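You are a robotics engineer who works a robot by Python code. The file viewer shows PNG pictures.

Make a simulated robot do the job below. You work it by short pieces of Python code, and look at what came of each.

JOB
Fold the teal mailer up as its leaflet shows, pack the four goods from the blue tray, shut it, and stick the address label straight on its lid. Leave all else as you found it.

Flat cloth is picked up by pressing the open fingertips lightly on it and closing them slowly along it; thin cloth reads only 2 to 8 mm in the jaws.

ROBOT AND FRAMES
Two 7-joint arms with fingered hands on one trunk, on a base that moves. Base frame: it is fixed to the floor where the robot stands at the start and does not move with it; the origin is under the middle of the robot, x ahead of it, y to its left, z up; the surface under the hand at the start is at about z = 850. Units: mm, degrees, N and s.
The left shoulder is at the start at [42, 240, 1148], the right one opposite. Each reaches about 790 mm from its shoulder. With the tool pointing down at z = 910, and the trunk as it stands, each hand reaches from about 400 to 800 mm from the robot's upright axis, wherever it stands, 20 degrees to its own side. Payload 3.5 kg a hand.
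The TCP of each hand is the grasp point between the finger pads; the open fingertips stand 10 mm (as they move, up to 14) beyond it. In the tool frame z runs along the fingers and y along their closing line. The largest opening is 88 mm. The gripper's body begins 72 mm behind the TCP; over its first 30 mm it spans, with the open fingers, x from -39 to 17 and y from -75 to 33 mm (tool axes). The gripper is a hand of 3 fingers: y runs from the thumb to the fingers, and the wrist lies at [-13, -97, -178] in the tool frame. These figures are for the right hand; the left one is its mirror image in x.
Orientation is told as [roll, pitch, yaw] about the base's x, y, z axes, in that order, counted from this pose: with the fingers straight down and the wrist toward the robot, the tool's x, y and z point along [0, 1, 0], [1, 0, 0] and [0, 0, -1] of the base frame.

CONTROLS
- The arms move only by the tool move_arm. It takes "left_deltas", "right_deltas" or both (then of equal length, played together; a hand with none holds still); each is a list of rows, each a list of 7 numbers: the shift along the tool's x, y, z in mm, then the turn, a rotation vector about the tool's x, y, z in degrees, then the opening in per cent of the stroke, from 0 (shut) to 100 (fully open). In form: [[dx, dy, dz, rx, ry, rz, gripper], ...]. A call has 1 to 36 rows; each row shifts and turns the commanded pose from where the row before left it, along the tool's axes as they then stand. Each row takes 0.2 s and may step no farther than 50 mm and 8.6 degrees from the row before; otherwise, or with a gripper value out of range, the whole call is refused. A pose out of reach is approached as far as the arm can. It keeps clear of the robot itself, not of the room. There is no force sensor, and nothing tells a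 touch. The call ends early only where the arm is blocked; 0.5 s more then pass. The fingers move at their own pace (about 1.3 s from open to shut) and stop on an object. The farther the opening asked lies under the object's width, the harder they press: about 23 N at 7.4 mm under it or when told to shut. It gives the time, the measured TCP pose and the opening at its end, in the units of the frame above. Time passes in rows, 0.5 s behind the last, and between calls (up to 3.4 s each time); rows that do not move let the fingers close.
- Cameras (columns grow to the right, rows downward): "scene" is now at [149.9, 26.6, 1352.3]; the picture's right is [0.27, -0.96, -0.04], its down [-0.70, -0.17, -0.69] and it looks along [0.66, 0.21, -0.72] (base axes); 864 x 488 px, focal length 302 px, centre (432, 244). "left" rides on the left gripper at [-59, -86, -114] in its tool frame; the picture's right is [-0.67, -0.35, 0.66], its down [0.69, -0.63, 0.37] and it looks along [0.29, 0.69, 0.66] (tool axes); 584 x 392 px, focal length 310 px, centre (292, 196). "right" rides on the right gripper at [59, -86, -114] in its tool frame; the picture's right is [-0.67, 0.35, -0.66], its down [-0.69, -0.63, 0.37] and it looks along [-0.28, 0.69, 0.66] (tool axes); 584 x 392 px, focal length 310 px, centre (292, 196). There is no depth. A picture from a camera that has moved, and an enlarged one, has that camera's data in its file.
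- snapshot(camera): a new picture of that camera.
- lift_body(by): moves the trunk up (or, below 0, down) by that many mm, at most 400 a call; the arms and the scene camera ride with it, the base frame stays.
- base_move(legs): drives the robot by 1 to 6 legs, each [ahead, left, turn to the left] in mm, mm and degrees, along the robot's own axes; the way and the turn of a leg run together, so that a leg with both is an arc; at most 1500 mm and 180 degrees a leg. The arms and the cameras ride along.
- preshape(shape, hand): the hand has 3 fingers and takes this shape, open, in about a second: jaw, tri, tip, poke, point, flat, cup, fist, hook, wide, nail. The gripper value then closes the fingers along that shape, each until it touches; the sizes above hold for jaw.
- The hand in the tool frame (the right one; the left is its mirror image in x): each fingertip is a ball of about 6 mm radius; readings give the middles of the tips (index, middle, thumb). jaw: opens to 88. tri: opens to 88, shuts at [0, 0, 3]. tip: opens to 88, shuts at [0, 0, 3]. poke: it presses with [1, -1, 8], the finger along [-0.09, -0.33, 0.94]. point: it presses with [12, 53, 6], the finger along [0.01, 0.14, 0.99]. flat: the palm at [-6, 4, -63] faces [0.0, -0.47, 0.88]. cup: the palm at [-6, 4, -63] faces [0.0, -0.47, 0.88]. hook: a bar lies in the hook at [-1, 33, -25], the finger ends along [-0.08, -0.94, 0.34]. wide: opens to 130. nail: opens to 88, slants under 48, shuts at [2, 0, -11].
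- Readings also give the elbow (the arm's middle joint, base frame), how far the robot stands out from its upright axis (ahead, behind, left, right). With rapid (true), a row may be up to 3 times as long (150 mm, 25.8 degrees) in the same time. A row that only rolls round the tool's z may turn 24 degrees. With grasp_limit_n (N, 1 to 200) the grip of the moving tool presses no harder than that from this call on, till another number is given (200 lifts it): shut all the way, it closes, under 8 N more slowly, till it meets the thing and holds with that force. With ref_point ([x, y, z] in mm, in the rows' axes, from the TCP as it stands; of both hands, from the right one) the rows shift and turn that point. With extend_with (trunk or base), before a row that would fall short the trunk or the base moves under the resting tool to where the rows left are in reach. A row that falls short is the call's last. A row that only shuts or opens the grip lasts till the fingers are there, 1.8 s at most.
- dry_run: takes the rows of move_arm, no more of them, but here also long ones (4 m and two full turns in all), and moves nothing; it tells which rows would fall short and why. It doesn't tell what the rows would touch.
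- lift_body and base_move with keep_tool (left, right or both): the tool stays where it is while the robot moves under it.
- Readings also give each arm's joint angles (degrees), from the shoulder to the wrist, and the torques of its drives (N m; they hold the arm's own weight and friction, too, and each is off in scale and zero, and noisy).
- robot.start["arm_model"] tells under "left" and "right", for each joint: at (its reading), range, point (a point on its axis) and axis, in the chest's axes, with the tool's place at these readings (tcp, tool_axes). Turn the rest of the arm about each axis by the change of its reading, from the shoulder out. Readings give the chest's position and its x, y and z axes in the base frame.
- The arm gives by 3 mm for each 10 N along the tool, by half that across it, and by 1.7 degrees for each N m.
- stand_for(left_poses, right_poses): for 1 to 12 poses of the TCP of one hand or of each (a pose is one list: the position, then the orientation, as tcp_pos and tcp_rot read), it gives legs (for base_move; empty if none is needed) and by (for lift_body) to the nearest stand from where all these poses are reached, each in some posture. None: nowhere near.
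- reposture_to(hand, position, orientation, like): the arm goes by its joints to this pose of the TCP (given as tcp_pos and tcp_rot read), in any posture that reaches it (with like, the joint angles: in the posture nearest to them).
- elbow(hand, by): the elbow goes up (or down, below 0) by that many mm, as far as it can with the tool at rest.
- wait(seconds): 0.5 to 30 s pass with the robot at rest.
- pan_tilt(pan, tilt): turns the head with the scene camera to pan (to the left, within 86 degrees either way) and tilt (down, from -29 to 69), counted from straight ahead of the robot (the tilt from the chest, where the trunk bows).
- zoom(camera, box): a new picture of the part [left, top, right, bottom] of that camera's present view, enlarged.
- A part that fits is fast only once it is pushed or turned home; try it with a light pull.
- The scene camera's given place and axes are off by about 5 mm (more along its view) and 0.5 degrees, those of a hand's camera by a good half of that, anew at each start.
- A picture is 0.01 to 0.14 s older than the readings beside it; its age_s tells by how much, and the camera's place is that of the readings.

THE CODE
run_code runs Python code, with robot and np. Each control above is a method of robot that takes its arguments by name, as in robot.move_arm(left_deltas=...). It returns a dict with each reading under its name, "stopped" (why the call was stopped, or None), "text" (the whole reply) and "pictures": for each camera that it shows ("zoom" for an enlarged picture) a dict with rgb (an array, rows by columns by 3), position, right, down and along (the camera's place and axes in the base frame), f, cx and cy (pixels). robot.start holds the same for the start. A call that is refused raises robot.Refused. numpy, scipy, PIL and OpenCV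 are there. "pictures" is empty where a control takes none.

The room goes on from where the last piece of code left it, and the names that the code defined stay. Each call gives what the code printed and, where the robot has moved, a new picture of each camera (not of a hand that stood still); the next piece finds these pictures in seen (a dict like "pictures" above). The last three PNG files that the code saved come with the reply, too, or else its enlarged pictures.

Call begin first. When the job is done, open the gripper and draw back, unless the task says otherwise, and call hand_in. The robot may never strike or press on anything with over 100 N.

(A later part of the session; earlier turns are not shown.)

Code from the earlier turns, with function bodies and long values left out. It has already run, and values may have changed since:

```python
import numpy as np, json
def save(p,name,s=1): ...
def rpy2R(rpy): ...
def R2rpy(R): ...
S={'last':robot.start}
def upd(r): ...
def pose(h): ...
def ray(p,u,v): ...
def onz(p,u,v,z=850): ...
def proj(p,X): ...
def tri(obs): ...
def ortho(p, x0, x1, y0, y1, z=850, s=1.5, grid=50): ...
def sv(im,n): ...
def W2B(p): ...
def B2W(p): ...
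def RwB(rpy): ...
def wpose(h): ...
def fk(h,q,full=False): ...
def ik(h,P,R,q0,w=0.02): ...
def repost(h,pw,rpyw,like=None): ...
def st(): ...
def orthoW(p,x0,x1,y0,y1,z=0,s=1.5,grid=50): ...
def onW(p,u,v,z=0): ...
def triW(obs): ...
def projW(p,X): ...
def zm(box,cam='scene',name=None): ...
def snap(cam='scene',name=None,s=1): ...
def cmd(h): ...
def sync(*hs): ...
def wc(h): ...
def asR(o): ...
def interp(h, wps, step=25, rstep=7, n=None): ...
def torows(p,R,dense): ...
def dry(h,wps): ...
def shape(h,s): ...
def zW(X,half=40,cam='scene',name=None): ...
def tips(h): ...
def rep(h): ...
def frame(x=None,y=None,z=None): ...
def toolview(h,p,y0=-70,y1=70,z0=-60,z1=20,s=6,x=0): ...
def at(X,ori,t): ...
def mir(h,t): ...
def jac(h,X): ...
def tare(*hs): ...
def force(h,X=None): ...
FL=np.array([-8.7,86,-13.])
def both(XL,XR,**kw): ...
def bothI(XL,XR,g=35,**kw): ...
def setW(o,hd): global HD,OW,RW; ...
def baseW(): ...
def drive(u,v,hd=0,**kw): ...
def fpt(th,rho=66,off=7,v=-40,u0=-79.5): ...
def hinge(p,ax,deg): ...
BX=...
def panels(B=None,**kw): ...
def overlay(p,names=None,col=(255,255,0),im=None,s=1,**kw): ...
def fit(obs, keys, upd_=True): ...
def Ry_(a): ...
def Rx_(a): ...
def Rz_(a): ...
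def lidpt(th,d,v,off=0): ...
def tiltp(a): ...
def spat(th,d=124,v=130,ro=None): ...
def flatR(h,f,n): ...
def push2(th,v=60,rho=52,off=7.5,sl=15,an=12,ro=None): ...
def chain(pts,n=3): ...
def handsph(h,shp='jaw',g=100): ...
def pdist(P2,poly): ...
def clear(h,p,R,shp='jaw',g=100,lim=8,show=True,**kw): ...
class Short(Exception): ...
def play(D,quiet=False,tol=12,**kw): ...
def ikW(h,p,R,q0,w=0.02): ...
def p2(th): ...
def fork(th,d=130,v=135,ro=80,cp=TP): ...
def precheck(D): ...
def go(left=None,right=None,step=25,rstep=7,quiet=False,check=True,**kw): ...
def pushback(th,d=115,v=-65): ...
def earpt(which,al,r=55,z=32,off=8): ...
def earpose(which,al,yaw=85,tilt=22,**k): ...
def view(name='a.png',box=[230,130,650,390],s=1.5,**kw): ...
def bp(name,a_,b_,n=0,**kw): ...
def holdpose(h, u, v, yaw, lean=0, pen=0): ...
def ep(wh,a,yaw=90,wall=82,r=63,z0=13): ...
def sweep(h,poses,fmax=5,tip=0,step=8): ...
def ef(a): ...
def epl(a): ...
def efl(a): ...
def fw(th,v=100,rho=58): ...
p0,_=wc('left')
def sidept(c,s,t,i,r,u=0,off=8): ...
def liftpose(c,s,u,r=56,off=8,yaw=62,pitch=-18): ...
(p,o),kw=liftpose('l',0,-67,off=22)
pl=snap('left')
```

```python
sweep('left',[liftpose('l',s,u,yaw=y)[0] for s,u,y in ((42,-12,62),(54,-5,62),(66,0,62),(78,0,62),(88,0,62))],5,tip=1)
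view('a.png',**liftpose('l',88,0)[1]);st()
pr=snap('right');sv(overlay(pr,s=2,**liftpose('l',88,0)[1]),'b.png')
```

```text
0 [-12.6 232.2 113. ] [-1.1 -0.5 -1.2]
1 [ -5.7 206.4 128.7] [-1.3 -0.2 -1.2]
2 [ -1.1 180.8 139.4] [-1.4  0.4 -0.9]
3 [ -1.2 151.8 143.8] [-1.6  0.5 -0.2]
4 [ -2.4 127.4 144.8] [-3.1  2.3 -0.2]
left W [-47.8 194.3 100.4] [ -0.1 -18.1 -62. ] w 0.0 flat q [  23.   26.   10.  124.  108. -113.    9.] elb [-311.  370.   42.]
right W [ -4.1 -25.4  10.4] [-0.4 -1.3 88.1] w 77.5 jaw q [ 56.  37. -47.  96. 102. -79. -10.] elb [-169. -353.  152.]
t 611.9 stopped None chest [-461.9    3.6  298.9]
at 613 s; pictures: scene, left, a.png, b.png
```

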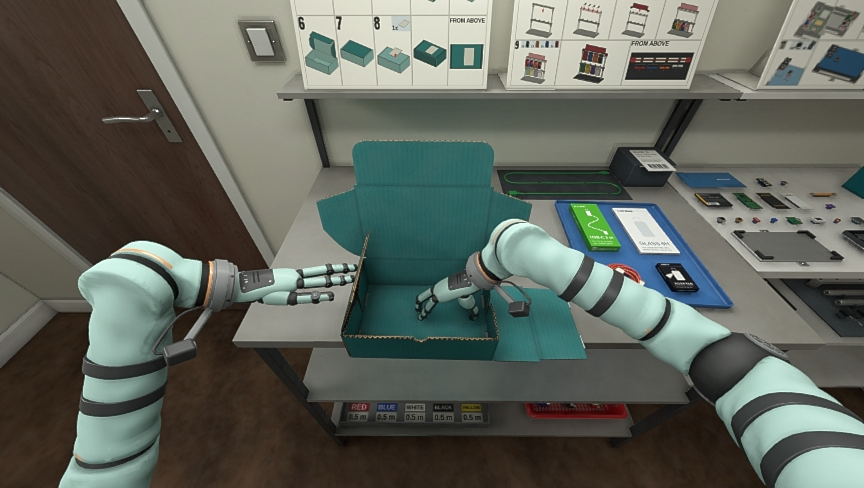

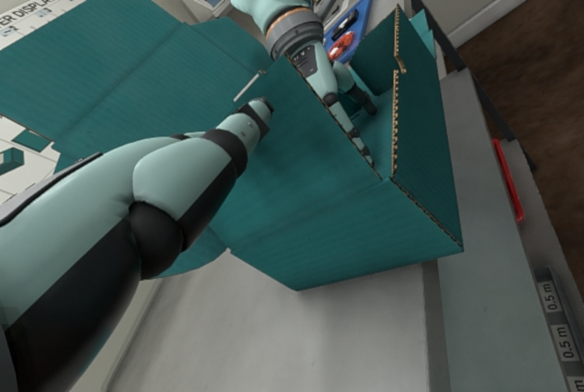

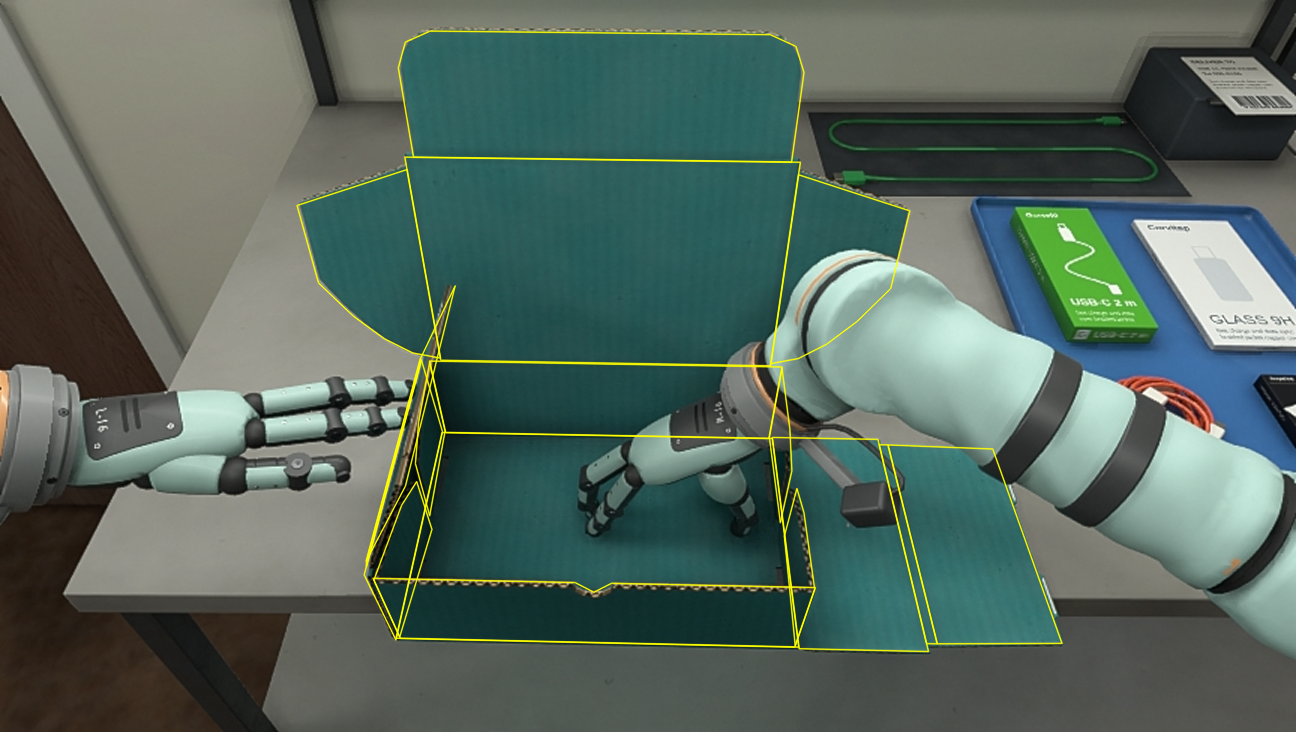

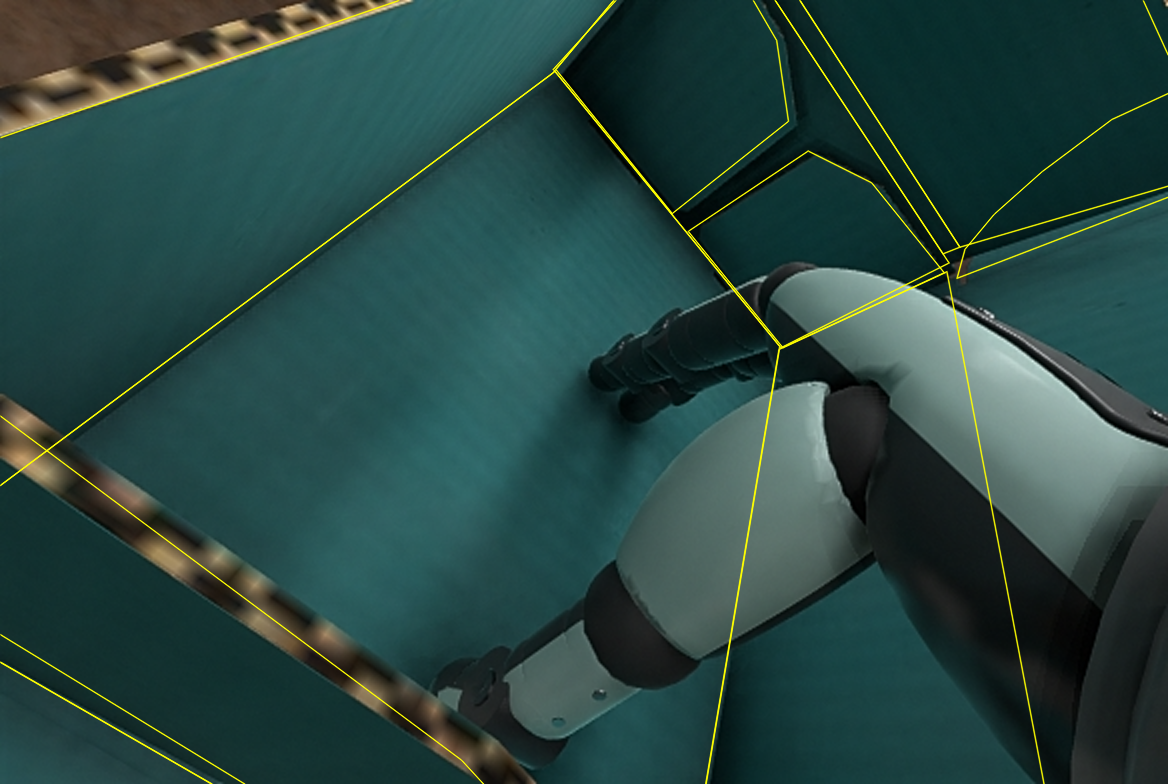

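```python
def overpose(c,t,r=56,off=8,s=90):
    h='left' if c=='l' else 'right';yaw=np.interp(t,[14,45],[62,75]);o=[0,np.interp(t,[14,45,60],[-18,5,22]),-yaw if c=='l' else yaw]
    return (at(sidept(c,s,t,t,r,0,off),o,mir(h,FL)),o),{'s'+c:s,'t'+c:t,'i'+c:t}
for t in (20,30,45,55,60):
    (p,o),kw=overpose('l',t);print(t,p+asR(o)@mir('left',FL),end=' ');clear('left',p,o,'flat',**kw)
print(dry('left',[overpose('l',t)[0] for t in (20,30,45,55,60)]))
def pinchpose(c,t,g,r=52,pitch=0,u=0,s=90,off=7.5):
    h='left' if c=='l' else 'right';o=rpy2R([0,pitch,(-90 if c=='l' else 90)+BX['yaw']])
    return (at(sidept(c,s,t,t,r,u,off),o,mir(h,[-2,6+44*g/100,3])),o),{'s'+c:s,'t'+c:t,'i'+c:t}
for t in (45,55,60,65,70,75,80,85,90):
  for pitch in (0,12):
    for g in np.arange(0,101,2):
        (p,o),kw=pinchpose('l',t,g,pitch=pitch)
        th=p+o@[0,-7-43*g/100,2]
        res=clear('left',p,o,'jaw',g,show=False,**kw)
        if th[1]>21+124 and min(res.get('thumb-sl',9),res.get('thumb-tl',9),res.get('thumb-il',9))>=0: break
    print(t,pitch,g,p,th,res)
```

```text
20 [ -2.8 112.3 133.6] {'index-il': 2, 'middle-il': 1}
30 [ -3.1  96.6 120.1] {'index-il': 5, 'middle-il': 1}
45 [-3.4 83.8 92.1] {'index-il': 8, 'middle-il': 1}
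55 [-3.4 83.7 71.6] {'middle-il': 1}
60 [-3.3 86.3 61.7] {'middle-il': 1}
every row is in reach
left fingertips at the last pose, as now bent (base frame): [[227.0, 644.0, 918.0], [247.0, 644.0, 913.0], [196.0, 653.0, 950.0]]
45 0 52 [ -4.8 116.7  94.6] [ -4.2 146.1  92.6] {'thumb-sl': 6, 'thumb-tl': 3, 'thumb-il': 3, 'index-il': 0, 'middle-il': 0}
45 12 54 [ -4.8 116.3 100.7] [ -4.2 146.3 105. ] {'index-il': 0, 'middle-il': 0}
55 0 60 [ -4.7 120.1  75.5] [ -4.1 152.9  73.5] {'thumb-sl': 1, 'thumb-tl': 1, 'thumb-il': 7, 'index-il': 1, 'middle-il': 1}
55 12 56 [ -4.8 117.   81.8] [ -4.2 147.8  86.3] {'thumb-sl': 0, 'thumb-tl': 0, 'thumb-il': 2, 'index-il': 1, 'middle-il': 1}
60 0 56 [ -4.7 120.6  66.2] [ -4.1 151.7  64.2] {'thumb-ebl': 8, 'thumb-sl': 0, 'thumb-tl': 1, 'thumb-il': 6, 'index-il': 0, 'middle-il': 0}
60 12 58 [ -4.7 120.2  72.7] [ -4.1 151.9  77.4] {'thumb-sl': 0, 'thumb-tl': 0, 'thumb-il': 5, 'index-il': 0, 'middle-il': 0}
65 0 52 [ -4.6 122.8  57.6] [ -4.1 152.1  55.6] {'thumb-sl': 0, 'thumb-tl': 1, 'thumb-il': 7, 'index-il': 0, 'middle-il': 0}
65 12 56 [ -4.6 123.2  63.9] [ -4.  154.   68.4] {'thumb-sl': 1, 'thumb-tl': 1, 'thumb-il': 6, 'index-il': 0, 'middle-il': 0}
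70 0 46 [ -4.6 125.4  49.7] [ -4.1 152.2  47.7] {'thumb-sl': 0, 'thumb-tl': 2, 'index-il': 0, 'middle-il': 0}
70 12 52 [ -4.6 126.8  55.6] [ -4.  155.9  59.8] {'thumb-sl': 1, 'thumb-tl': 1, 'thumb-il': 6, 'index-il': 0, 'middle-il': 0}
75 0 38 [ -4.5 128.4  42.9] [ -4.1 151.7  40.9] {'thumb-ebl': 8, 'thumb-sl': 0, 'thumb-tl': 4, 'index-il': 1, 'middle-il': 0}
75 12 44 [ -4.5 129.8  48.1] [ -4.  155.6  51.5] {'thumb-sl': 1, 'thumb-tl': 1, 'thumb-il': 6, 'index-il': 1, 'middle-il': 0}
80 0 30 [ -4.5 132.4  37.3] [ -4.1 152.3  35.3] {'thumb-sl': 1, 'thumb-tl': 4, 'index-il': 1, 'middle-il': 1}
80 12 32 [ -4.5 132.2  41.4] [ -4.1 152.9  43.8] {'thumb-sl': 0, 'thumb-tl': 1, 'thumb-il': 5, 'index-il': 0, 'middle-il': 0}
85 0 20 [ -4.4 136.3  33.2] [ -4.1 151.9  31.2] {'index-efl': 7, 'thumb-ebl': 8, 'thumb-sl': 0, 'thumb-tl': 5, 'index-il': 0, 'middle-il': 0}
85 12 22 [ -4.4 136.2  36.4] [ -4.1 152.8  37.8] {'index-efl': 7, 'thumb-sl': 0, 'thumb-tl': 0, 'thumb-il': 5, 'index-il': 0, 'middle-il': 0}
90 0 10 [ -4.3 140.8  30.5] [ -4.1 152.1  28.5] {'index-efl': -2, 'middle-efl': 8, 'thumb-ebl': 8, 'middle-ebl': 2, 'thumb-sl': 0, 'index-sl': 7, 'middle-sl': 7, 'thumb-tl': 8, 'thumb-il': 7, 'index-il': 0, 'middle-il': 0}
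90 12 10 [ -4.3 140.   32.6] [ -4.1 151.4  33. ] {'index-efl': -2, 'middle-efl': 8, 'thumb-ebl': 7, 'middle-ebl': 2, 'thumb-sl': 0, 'index-sl': 7, 'middle-sl': 7, 'thumb-tl': 0, 'thumb-il': 5, 'index-il': 0, 'middle-il': 0}
at 615 s; pictures: scene, left
```

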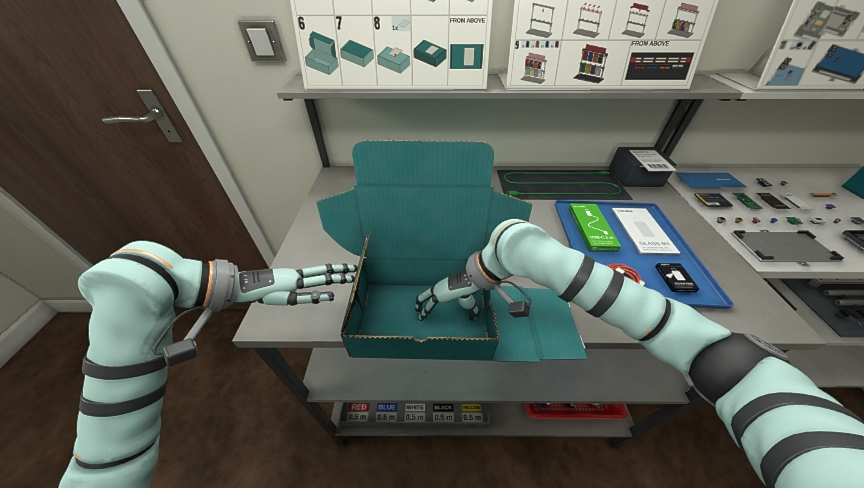

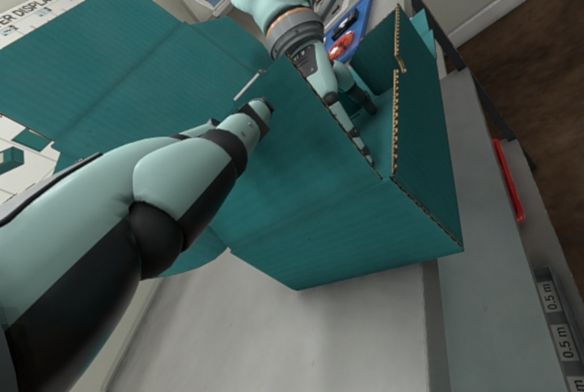

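```python
tare('left')
sweep('left',[overpose('l',t)[0] for t in (20,27,35,43,50,56)],8,tip=1)
view('a.png',**overpose('l',55)[1]);st()
pr=snap('right');sv(overlay(pr,s=2,**overpose('l',55)[1]),'b.png')
```

```text
0 [ -1.9 113.5 137.8] [ 0.8 -0.6  0.3]
1 [  0.   98.9 128.4] [ 2.1 -1.5  0.3]
2 [ -1.6  88.6 116.5] [ 1.6 -2.8  0.2]
3 [ -4.2  82.6 101. ] [ 1.5 -5.2 -1.4]
4 [-3.9 77.2 85.5] [ 1.5 -6.9 -2.8]
5 [-3.9 81.4 71.3] [ 1.2 -7.4 -5.2]
force stop
left W [-35.1 165.1  82.6] [  0.3  17.2 -75. ] w 0.0 flat q [  49.   40.  -23.  112.  117. -130.   29.] elb [-201.  394.  144.]
right W [ -4.2 -25.4  10.7] [-0.5 -1.4 88. ] w 77.8 jaw q [ 56.  37. -47.  96. 102. -79. -10.] elb [-168. -353.  154.]
t 622.9 stopped None chest [-461.9    3.5  299. ]
at 624 s; pictures: scene, left, a.png, b.png
```

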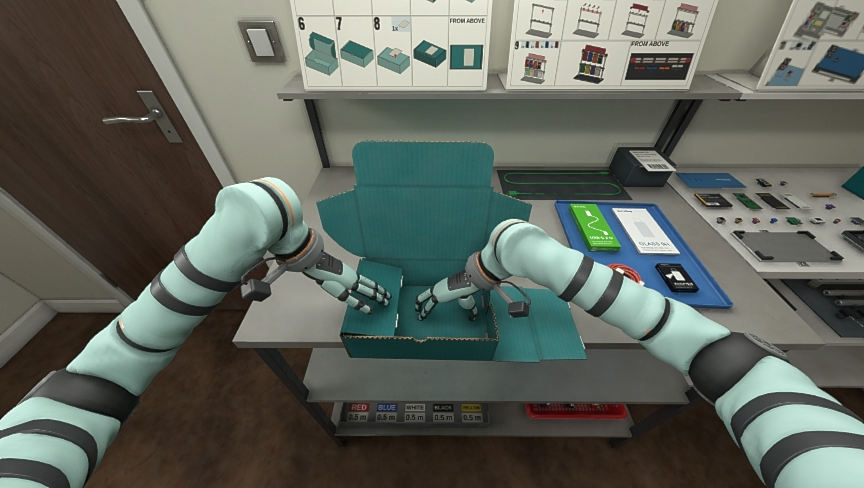

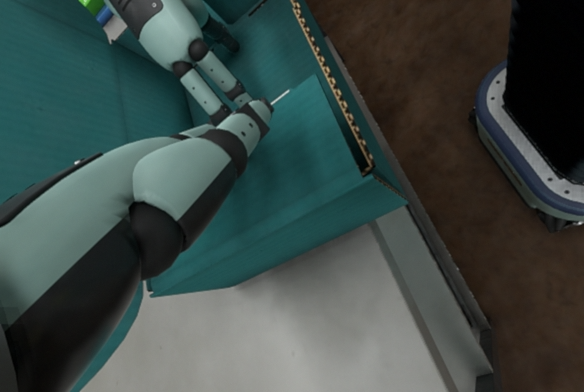

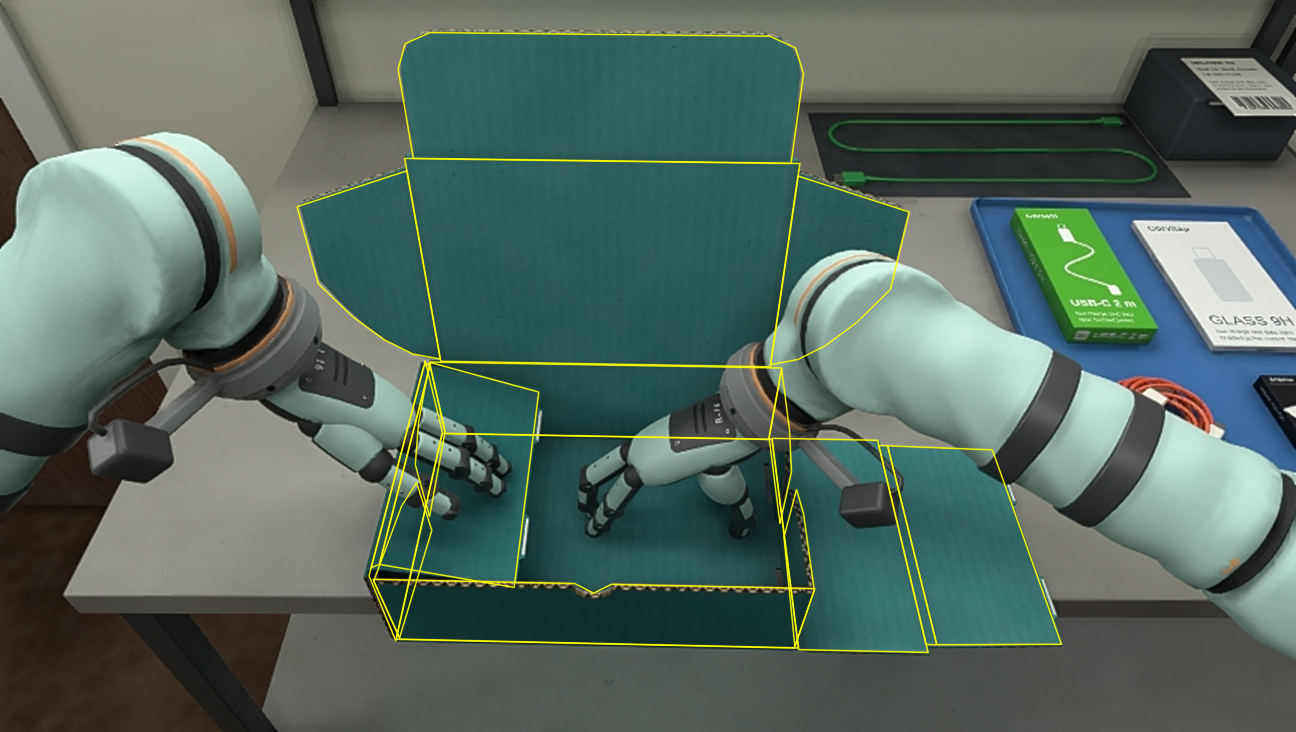

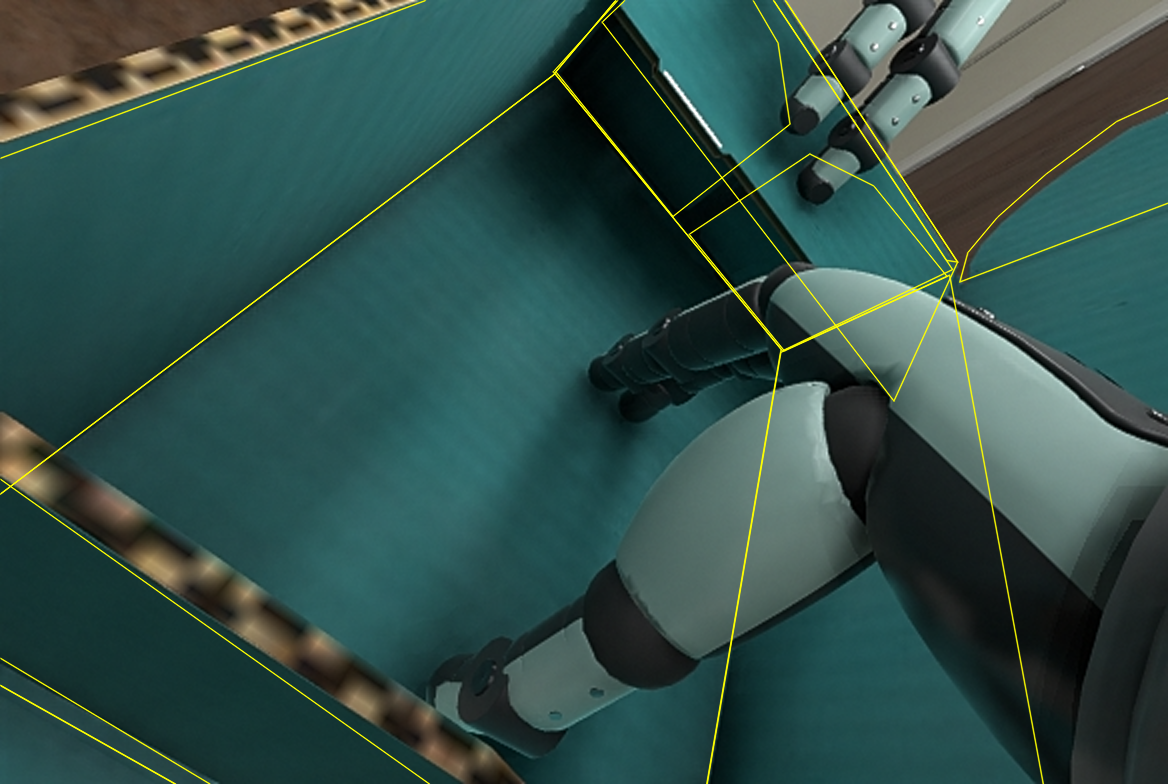

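```python
o=overpose('l',45)[0][1]
w=[overpose('l',t)[0] for t in (50,45)]+[(at(sidept('l',s,t,t,56),o,mir('left',FL)),o) for s,t in ((85,40),(78,36),(70,32),(62,27),(55,22))]
go(left=w,step=12,quiet=True)
p0,_=wc('left');go(left=[(p0+[0,25,50],[0,0,-88])],step=15,quiet=True)
shape('left','jaw')
pz=view('a.png',sl=65,tl=33,il=33);pl=snap('left');sv(overlay(pl,s=2,sl=65,tl=33,il=33),'b.png');print(tips('left'))
```

```text
[[-36.6 245.6 169.6]
 [-22.4 244.3 166.6]
 [-42.3 339.7 168.7]]
at 634 s; pictures: scene, left, a.png, b.png
```

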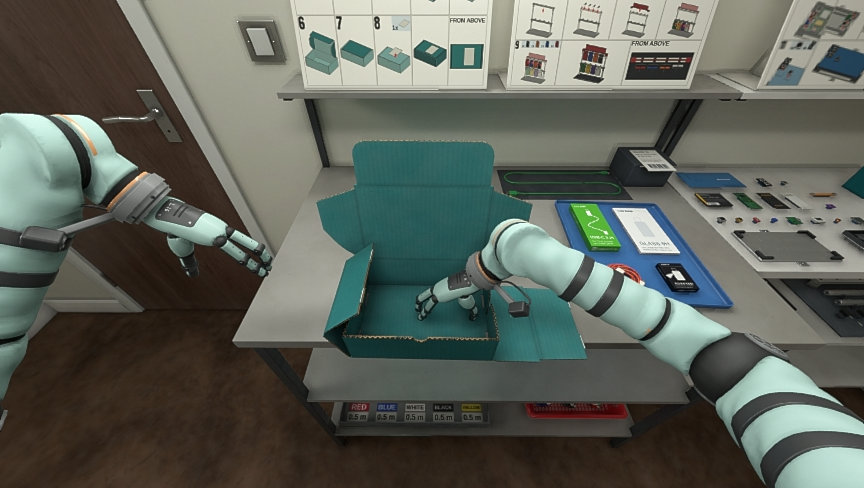

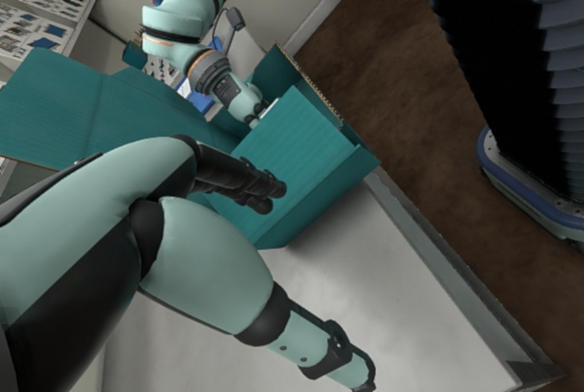

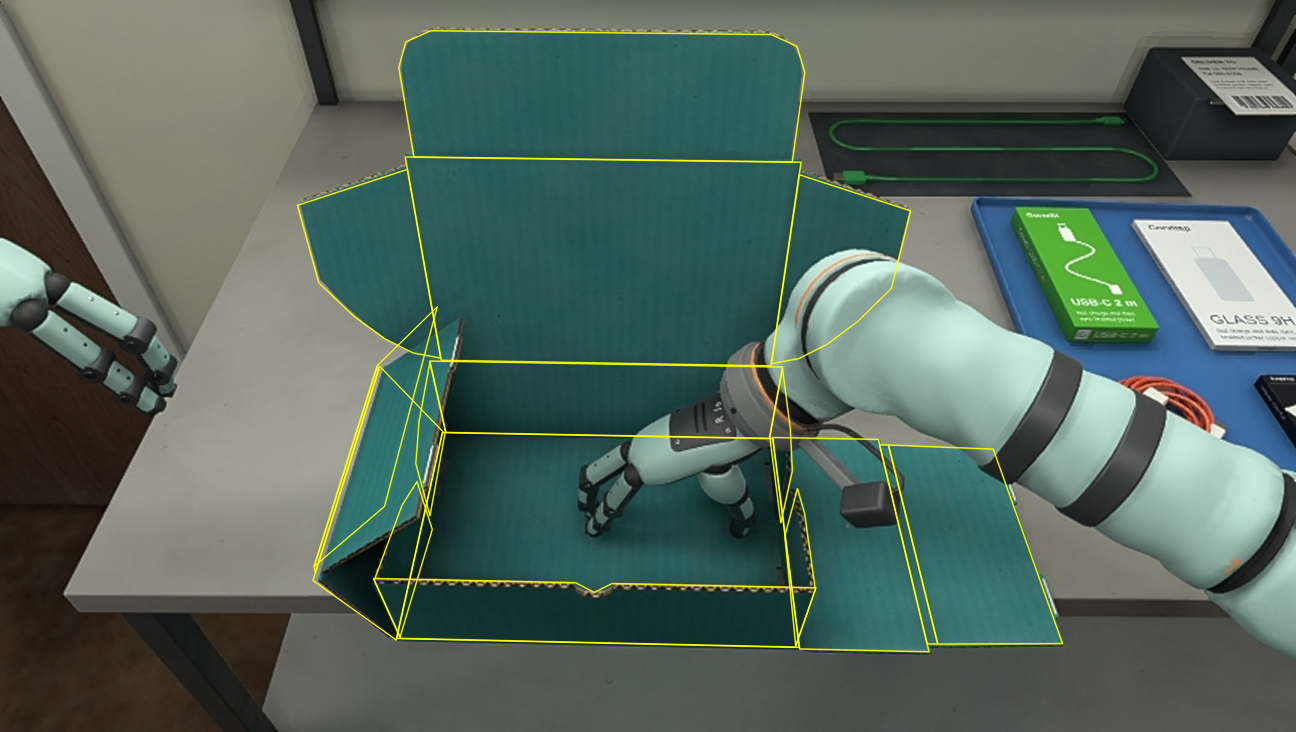

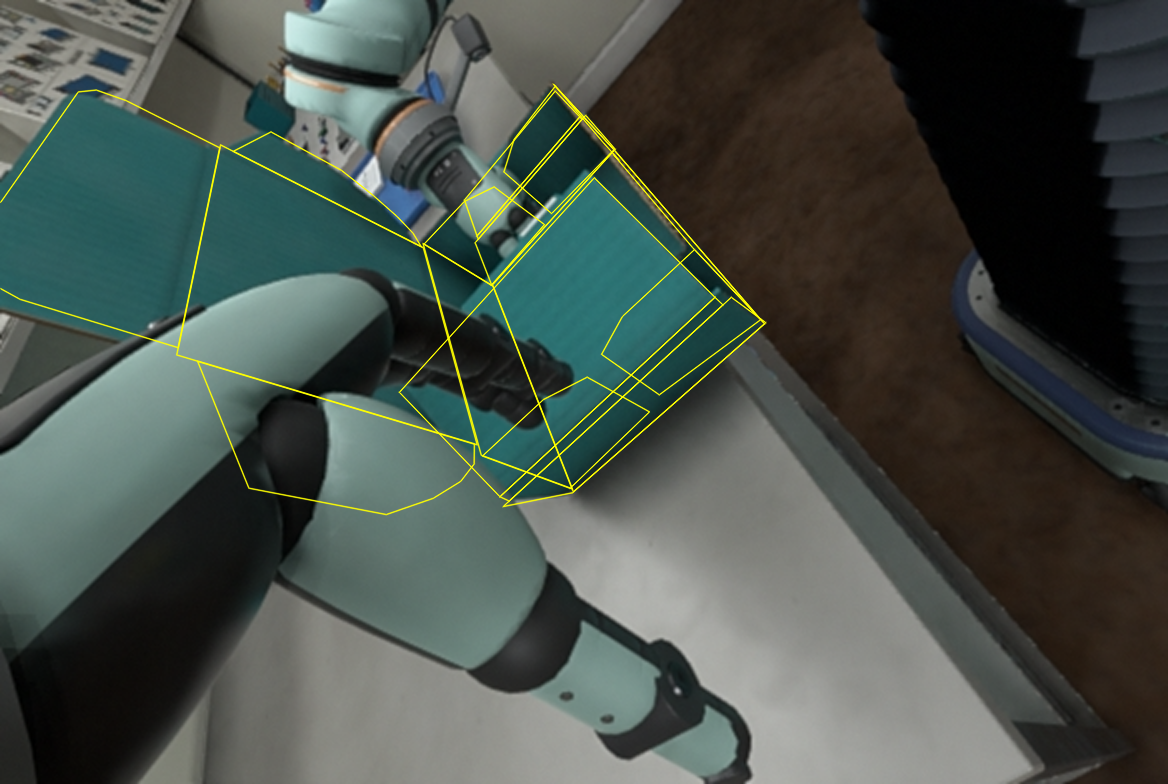

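```python
def pp(c,t,g,s=90,off=7.5):
    (p,o),kw=pinchpose(c,t,g,s=s,off=off);return (p,o,g)
go(left=[pp('l',38,60,67,35),pp('l',38,60,67,14)],step=20);tare('left')
sweep('left',[pp('l',t,60,s) for s,t in ((67,38),(75,40),(83,43),(90,45),(90,50),(90,55))],9,tip=0)
kw=pinchpose('l',55,60)[1];view('a.png',**kw);print(S['last']['left_fingertips']);sv(overlay(snap('right'),s=2,**kw),'b.png')
```

```text
left at [ -4.  173.2 124.3] [  0.    0.  -91.1] err [-0.3  0.5 -0.7] [ 0.  0. -0.] w 54.7 q [  49.   38.  -10.  101.  131. -130.    5.]
0 [-10.2 137.1 114.4] [ 0.6 -0.   0.1]
1 [ -9.6 118.6 109.6] [ 0.9 -0.1 -0.2]
2 [-11.9 101.3  99.4] [0.7 1.  1.7]
3 [-11.6  87.4  88.8] [0.6 0.8 2.2]
4 [-10.7  88.5  80. ] [0.5 1.2 2.4]
5 [-10.   89.1  72.7] [0.7 0.6 3.2]
[[-4.6, 31.4, 3.4], [8.9, 32.4, 3.0], [0.2, -33.8, 3.2]]
at 646 s; pictures: scene, left, a.png, b.png
```

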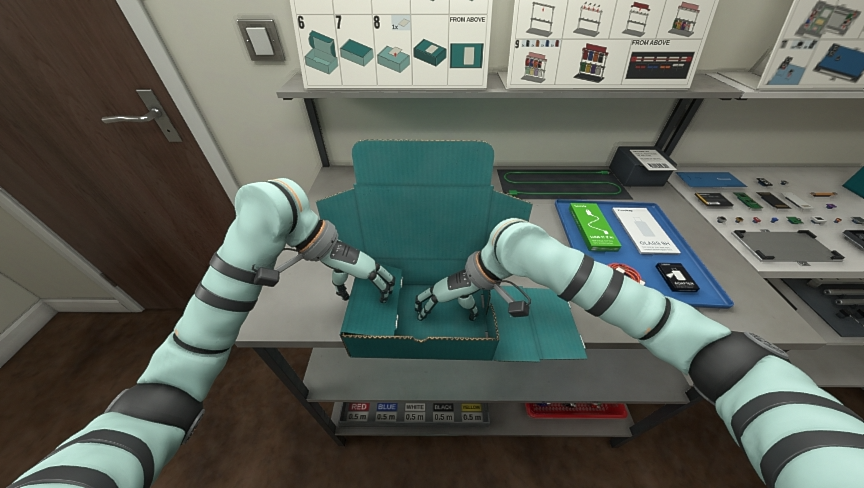

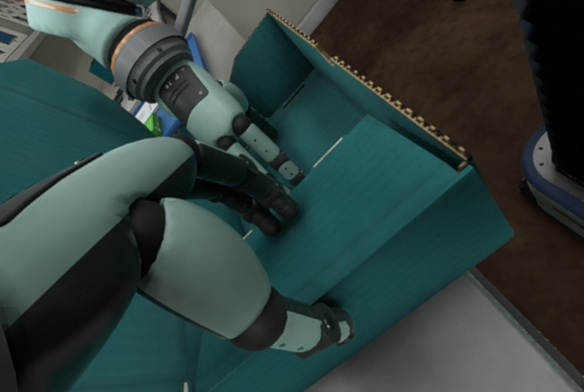

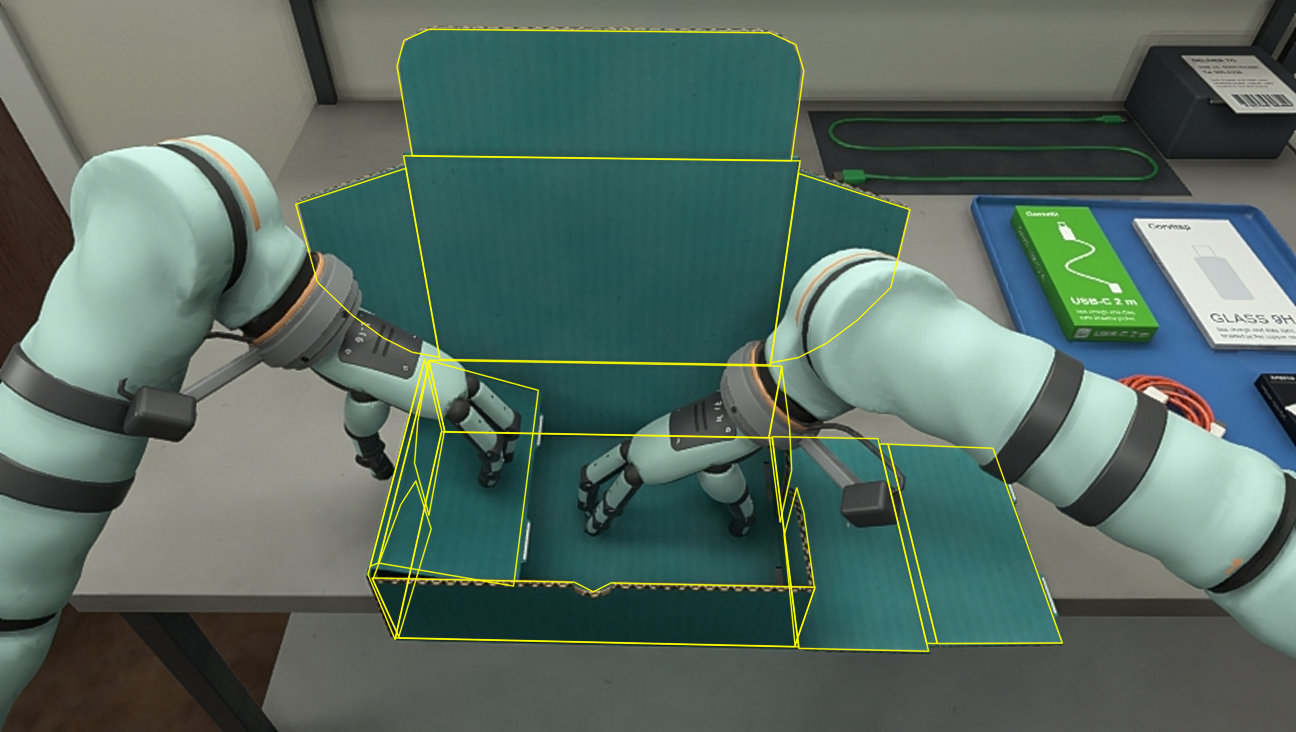

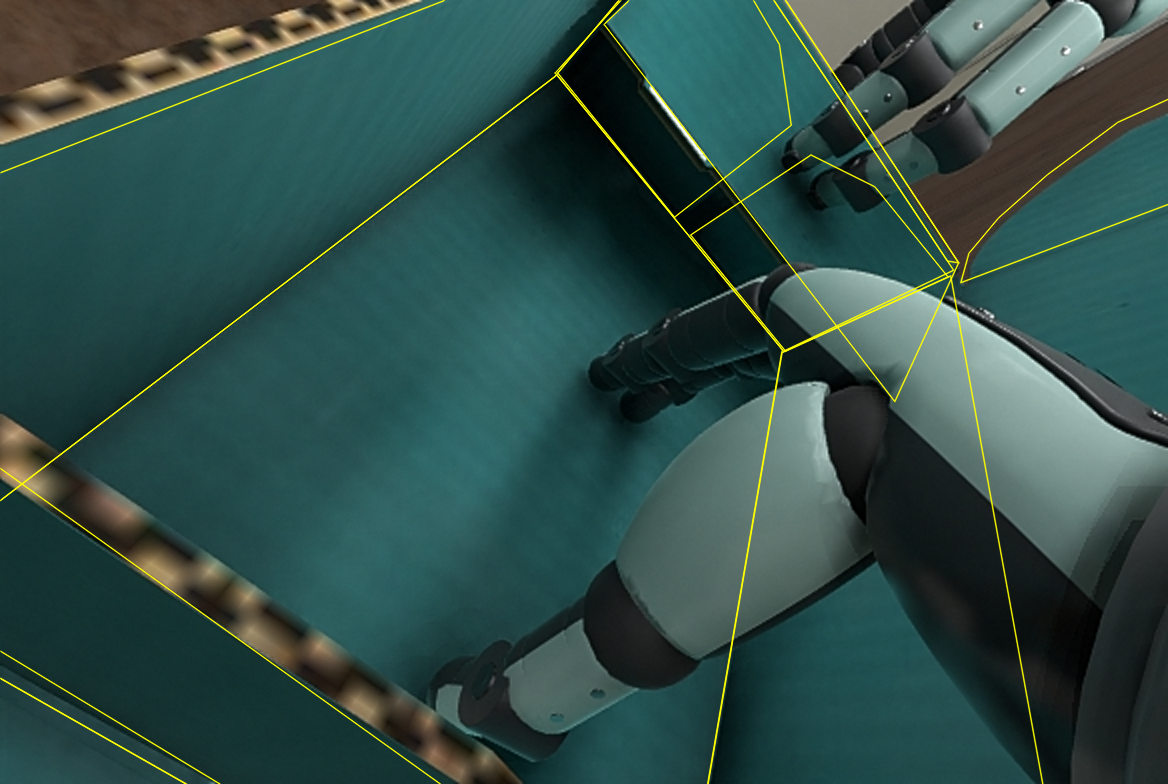

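```python
for t,g in ((60,56),(65,51),(70,45),(75,38)):
    go(left=[pp('l',t,g)],step=4,quiet=True,check=False);print(t,tips('left')[[0,2]].ravel(),S['last']['left_width'],force('left'))
kw=pinchpose('l',75,60)[1];view('a.png',**kw);sv(overlay(snap('right'),s=2,**kw),'b.png');sv(overlay(snap('left'),s=2,**kw),'c.png')
```

```text
60 [-10.2  86.1  61.2  -4.3 150.6  61.7] 51.6 [0.6 0.3 3.2]
65 [ -9.6  99.2  55.5  -4.1 149.4  56.7] 39.1 [-0.8  3.1  6.3]
70 [-11.2  99.5  46.7  -6.  152.4  46. ] 40.1 [ 0.8 -0.7  5. ]
75 [ -9.2 106.5  39.5  -3.4 148.6  40.4] 34.8 [ 1.6 -0.1  4. ]
at 655 s; pictures: scene, left, a.png, b.png, c.png
```

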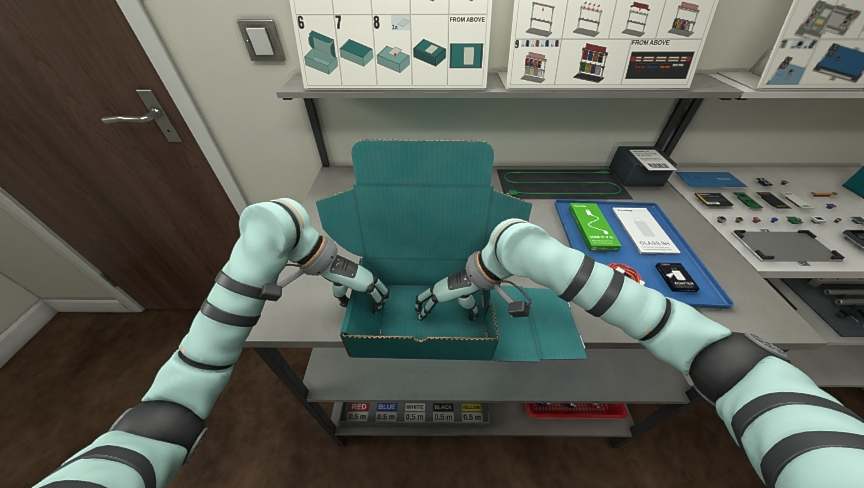

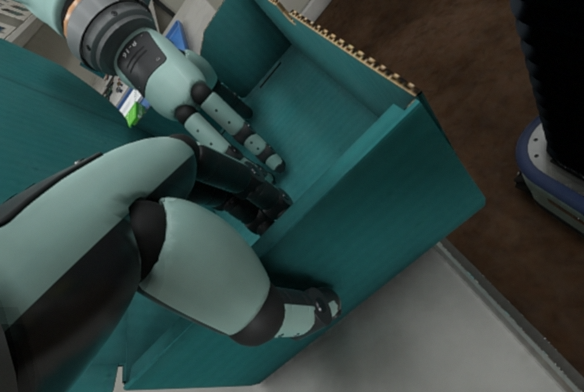

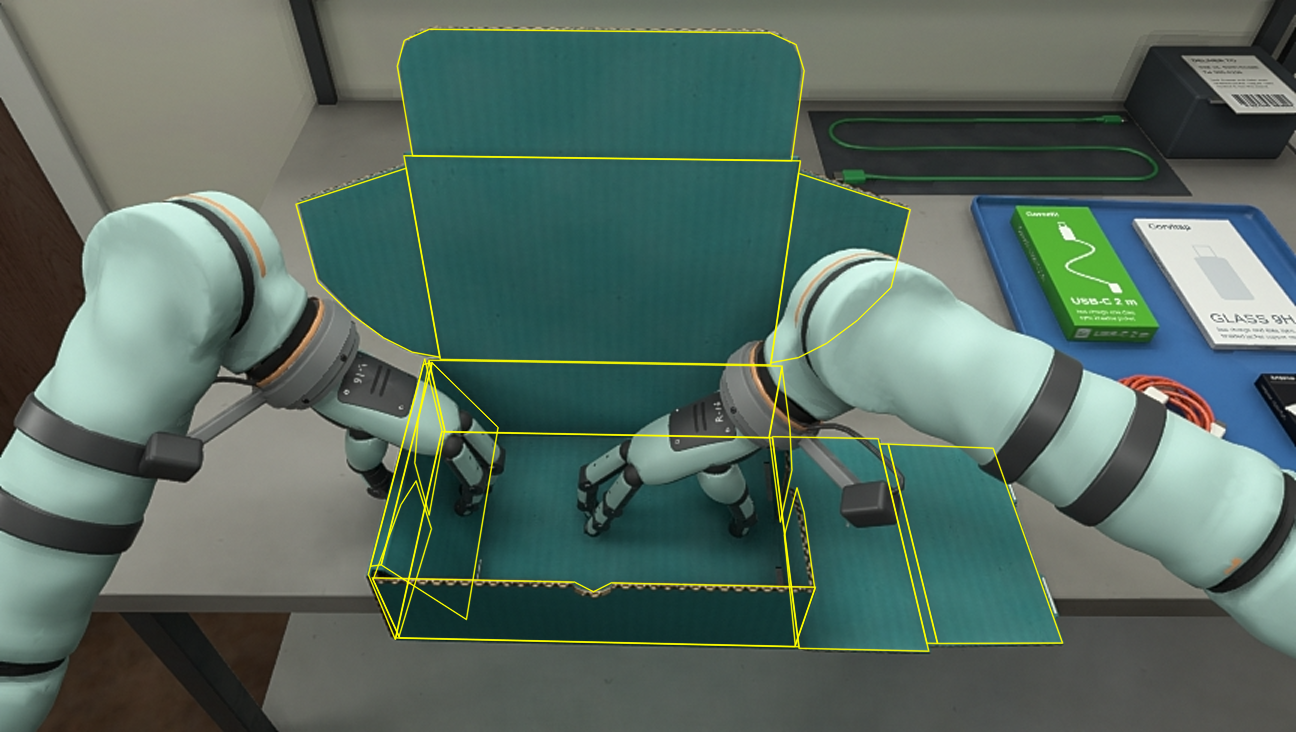

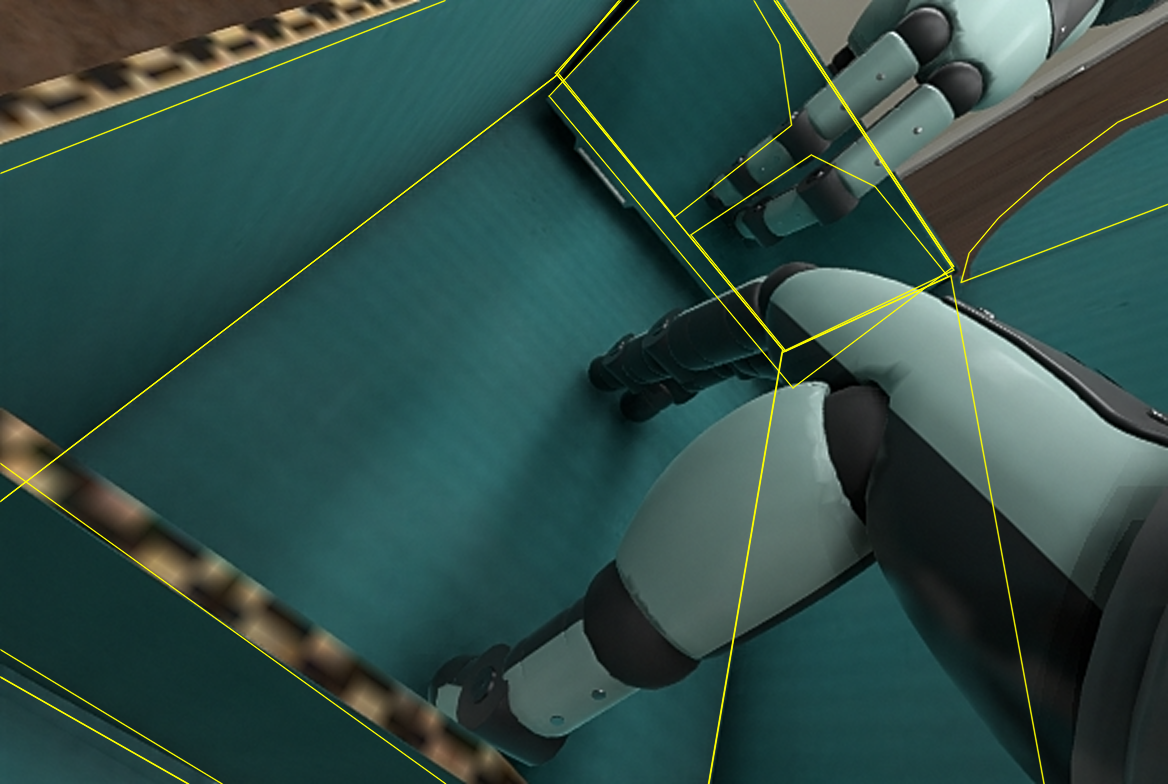

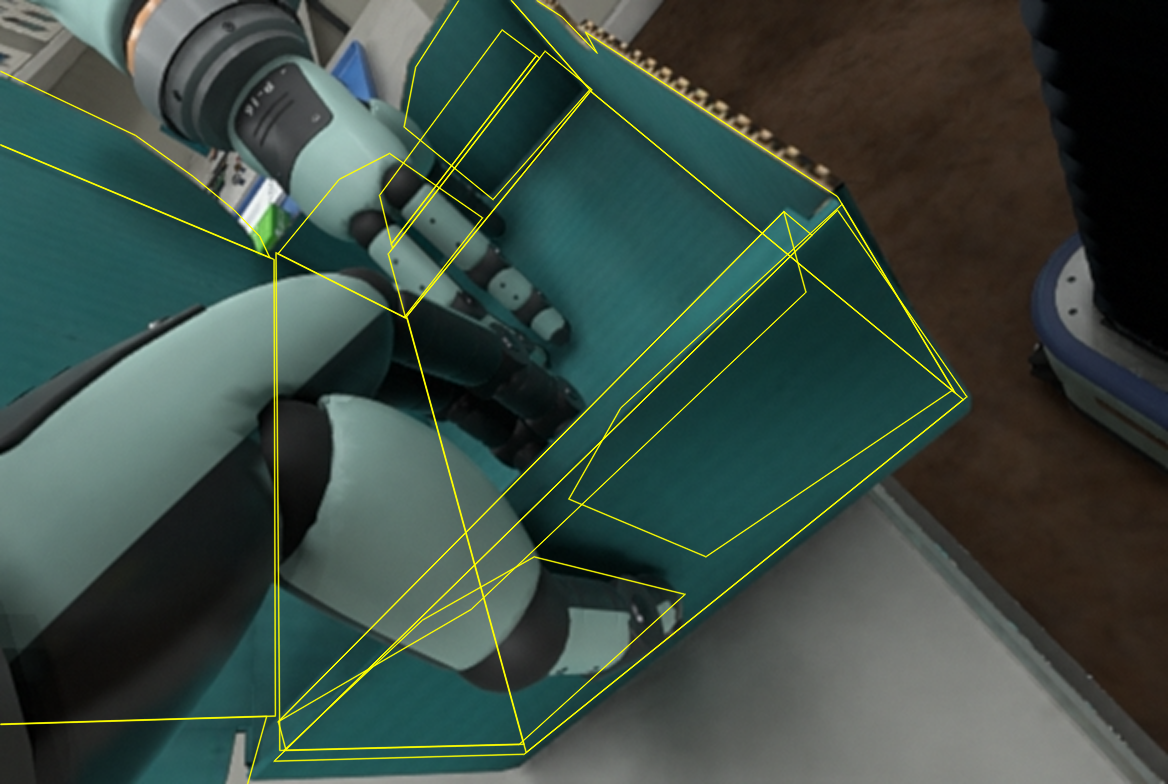

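```python
for t,g in ((80,29),(85,19)):
    go(left=[pp('l',t,g)],step=3,quiet=True,check=False);print(t,tips('left')[[0,2]].ravel(),S['last']['left_width'],force('left'))
save(zm([230,10,440,170],'right'),'a.png',1.5)
for t,g in ((88,11),(90,4)):
    p,o,_=pp('l',t,max(g,10));go(left=[(p,o,g)],step=3,quiet=True,check=False);print(t,tips('left')[[0,2]].ravel(),S['last']['left_width'],force('left'))
save(zm([230,10,440,170],'right'),'b.png',1.5)
kw=pinchpose('l',90,60)[1];view('c.png',**kw);
```

```text
80 [-12.6 115.9  34.1  -6.7 149.1  36.1] 27.1 [2.1 0.2 4.2]
85 [-10.7 118.9  33.8  -4.6 148.6  34.2] 21.8 [ 0.6 -4.7 13.4]
88 [-11.3 119.1  33.5  -5.4 147.5  33.3] 20.5 [-0.1 -8.1 17.7]
90 [-10.3 119.   33.4  -5.4 148.3  35.1] 20.4 [  0.1 -12.8  17.7]
at 662 s; pictures: scene, left, a.png, b.png, c.png
```

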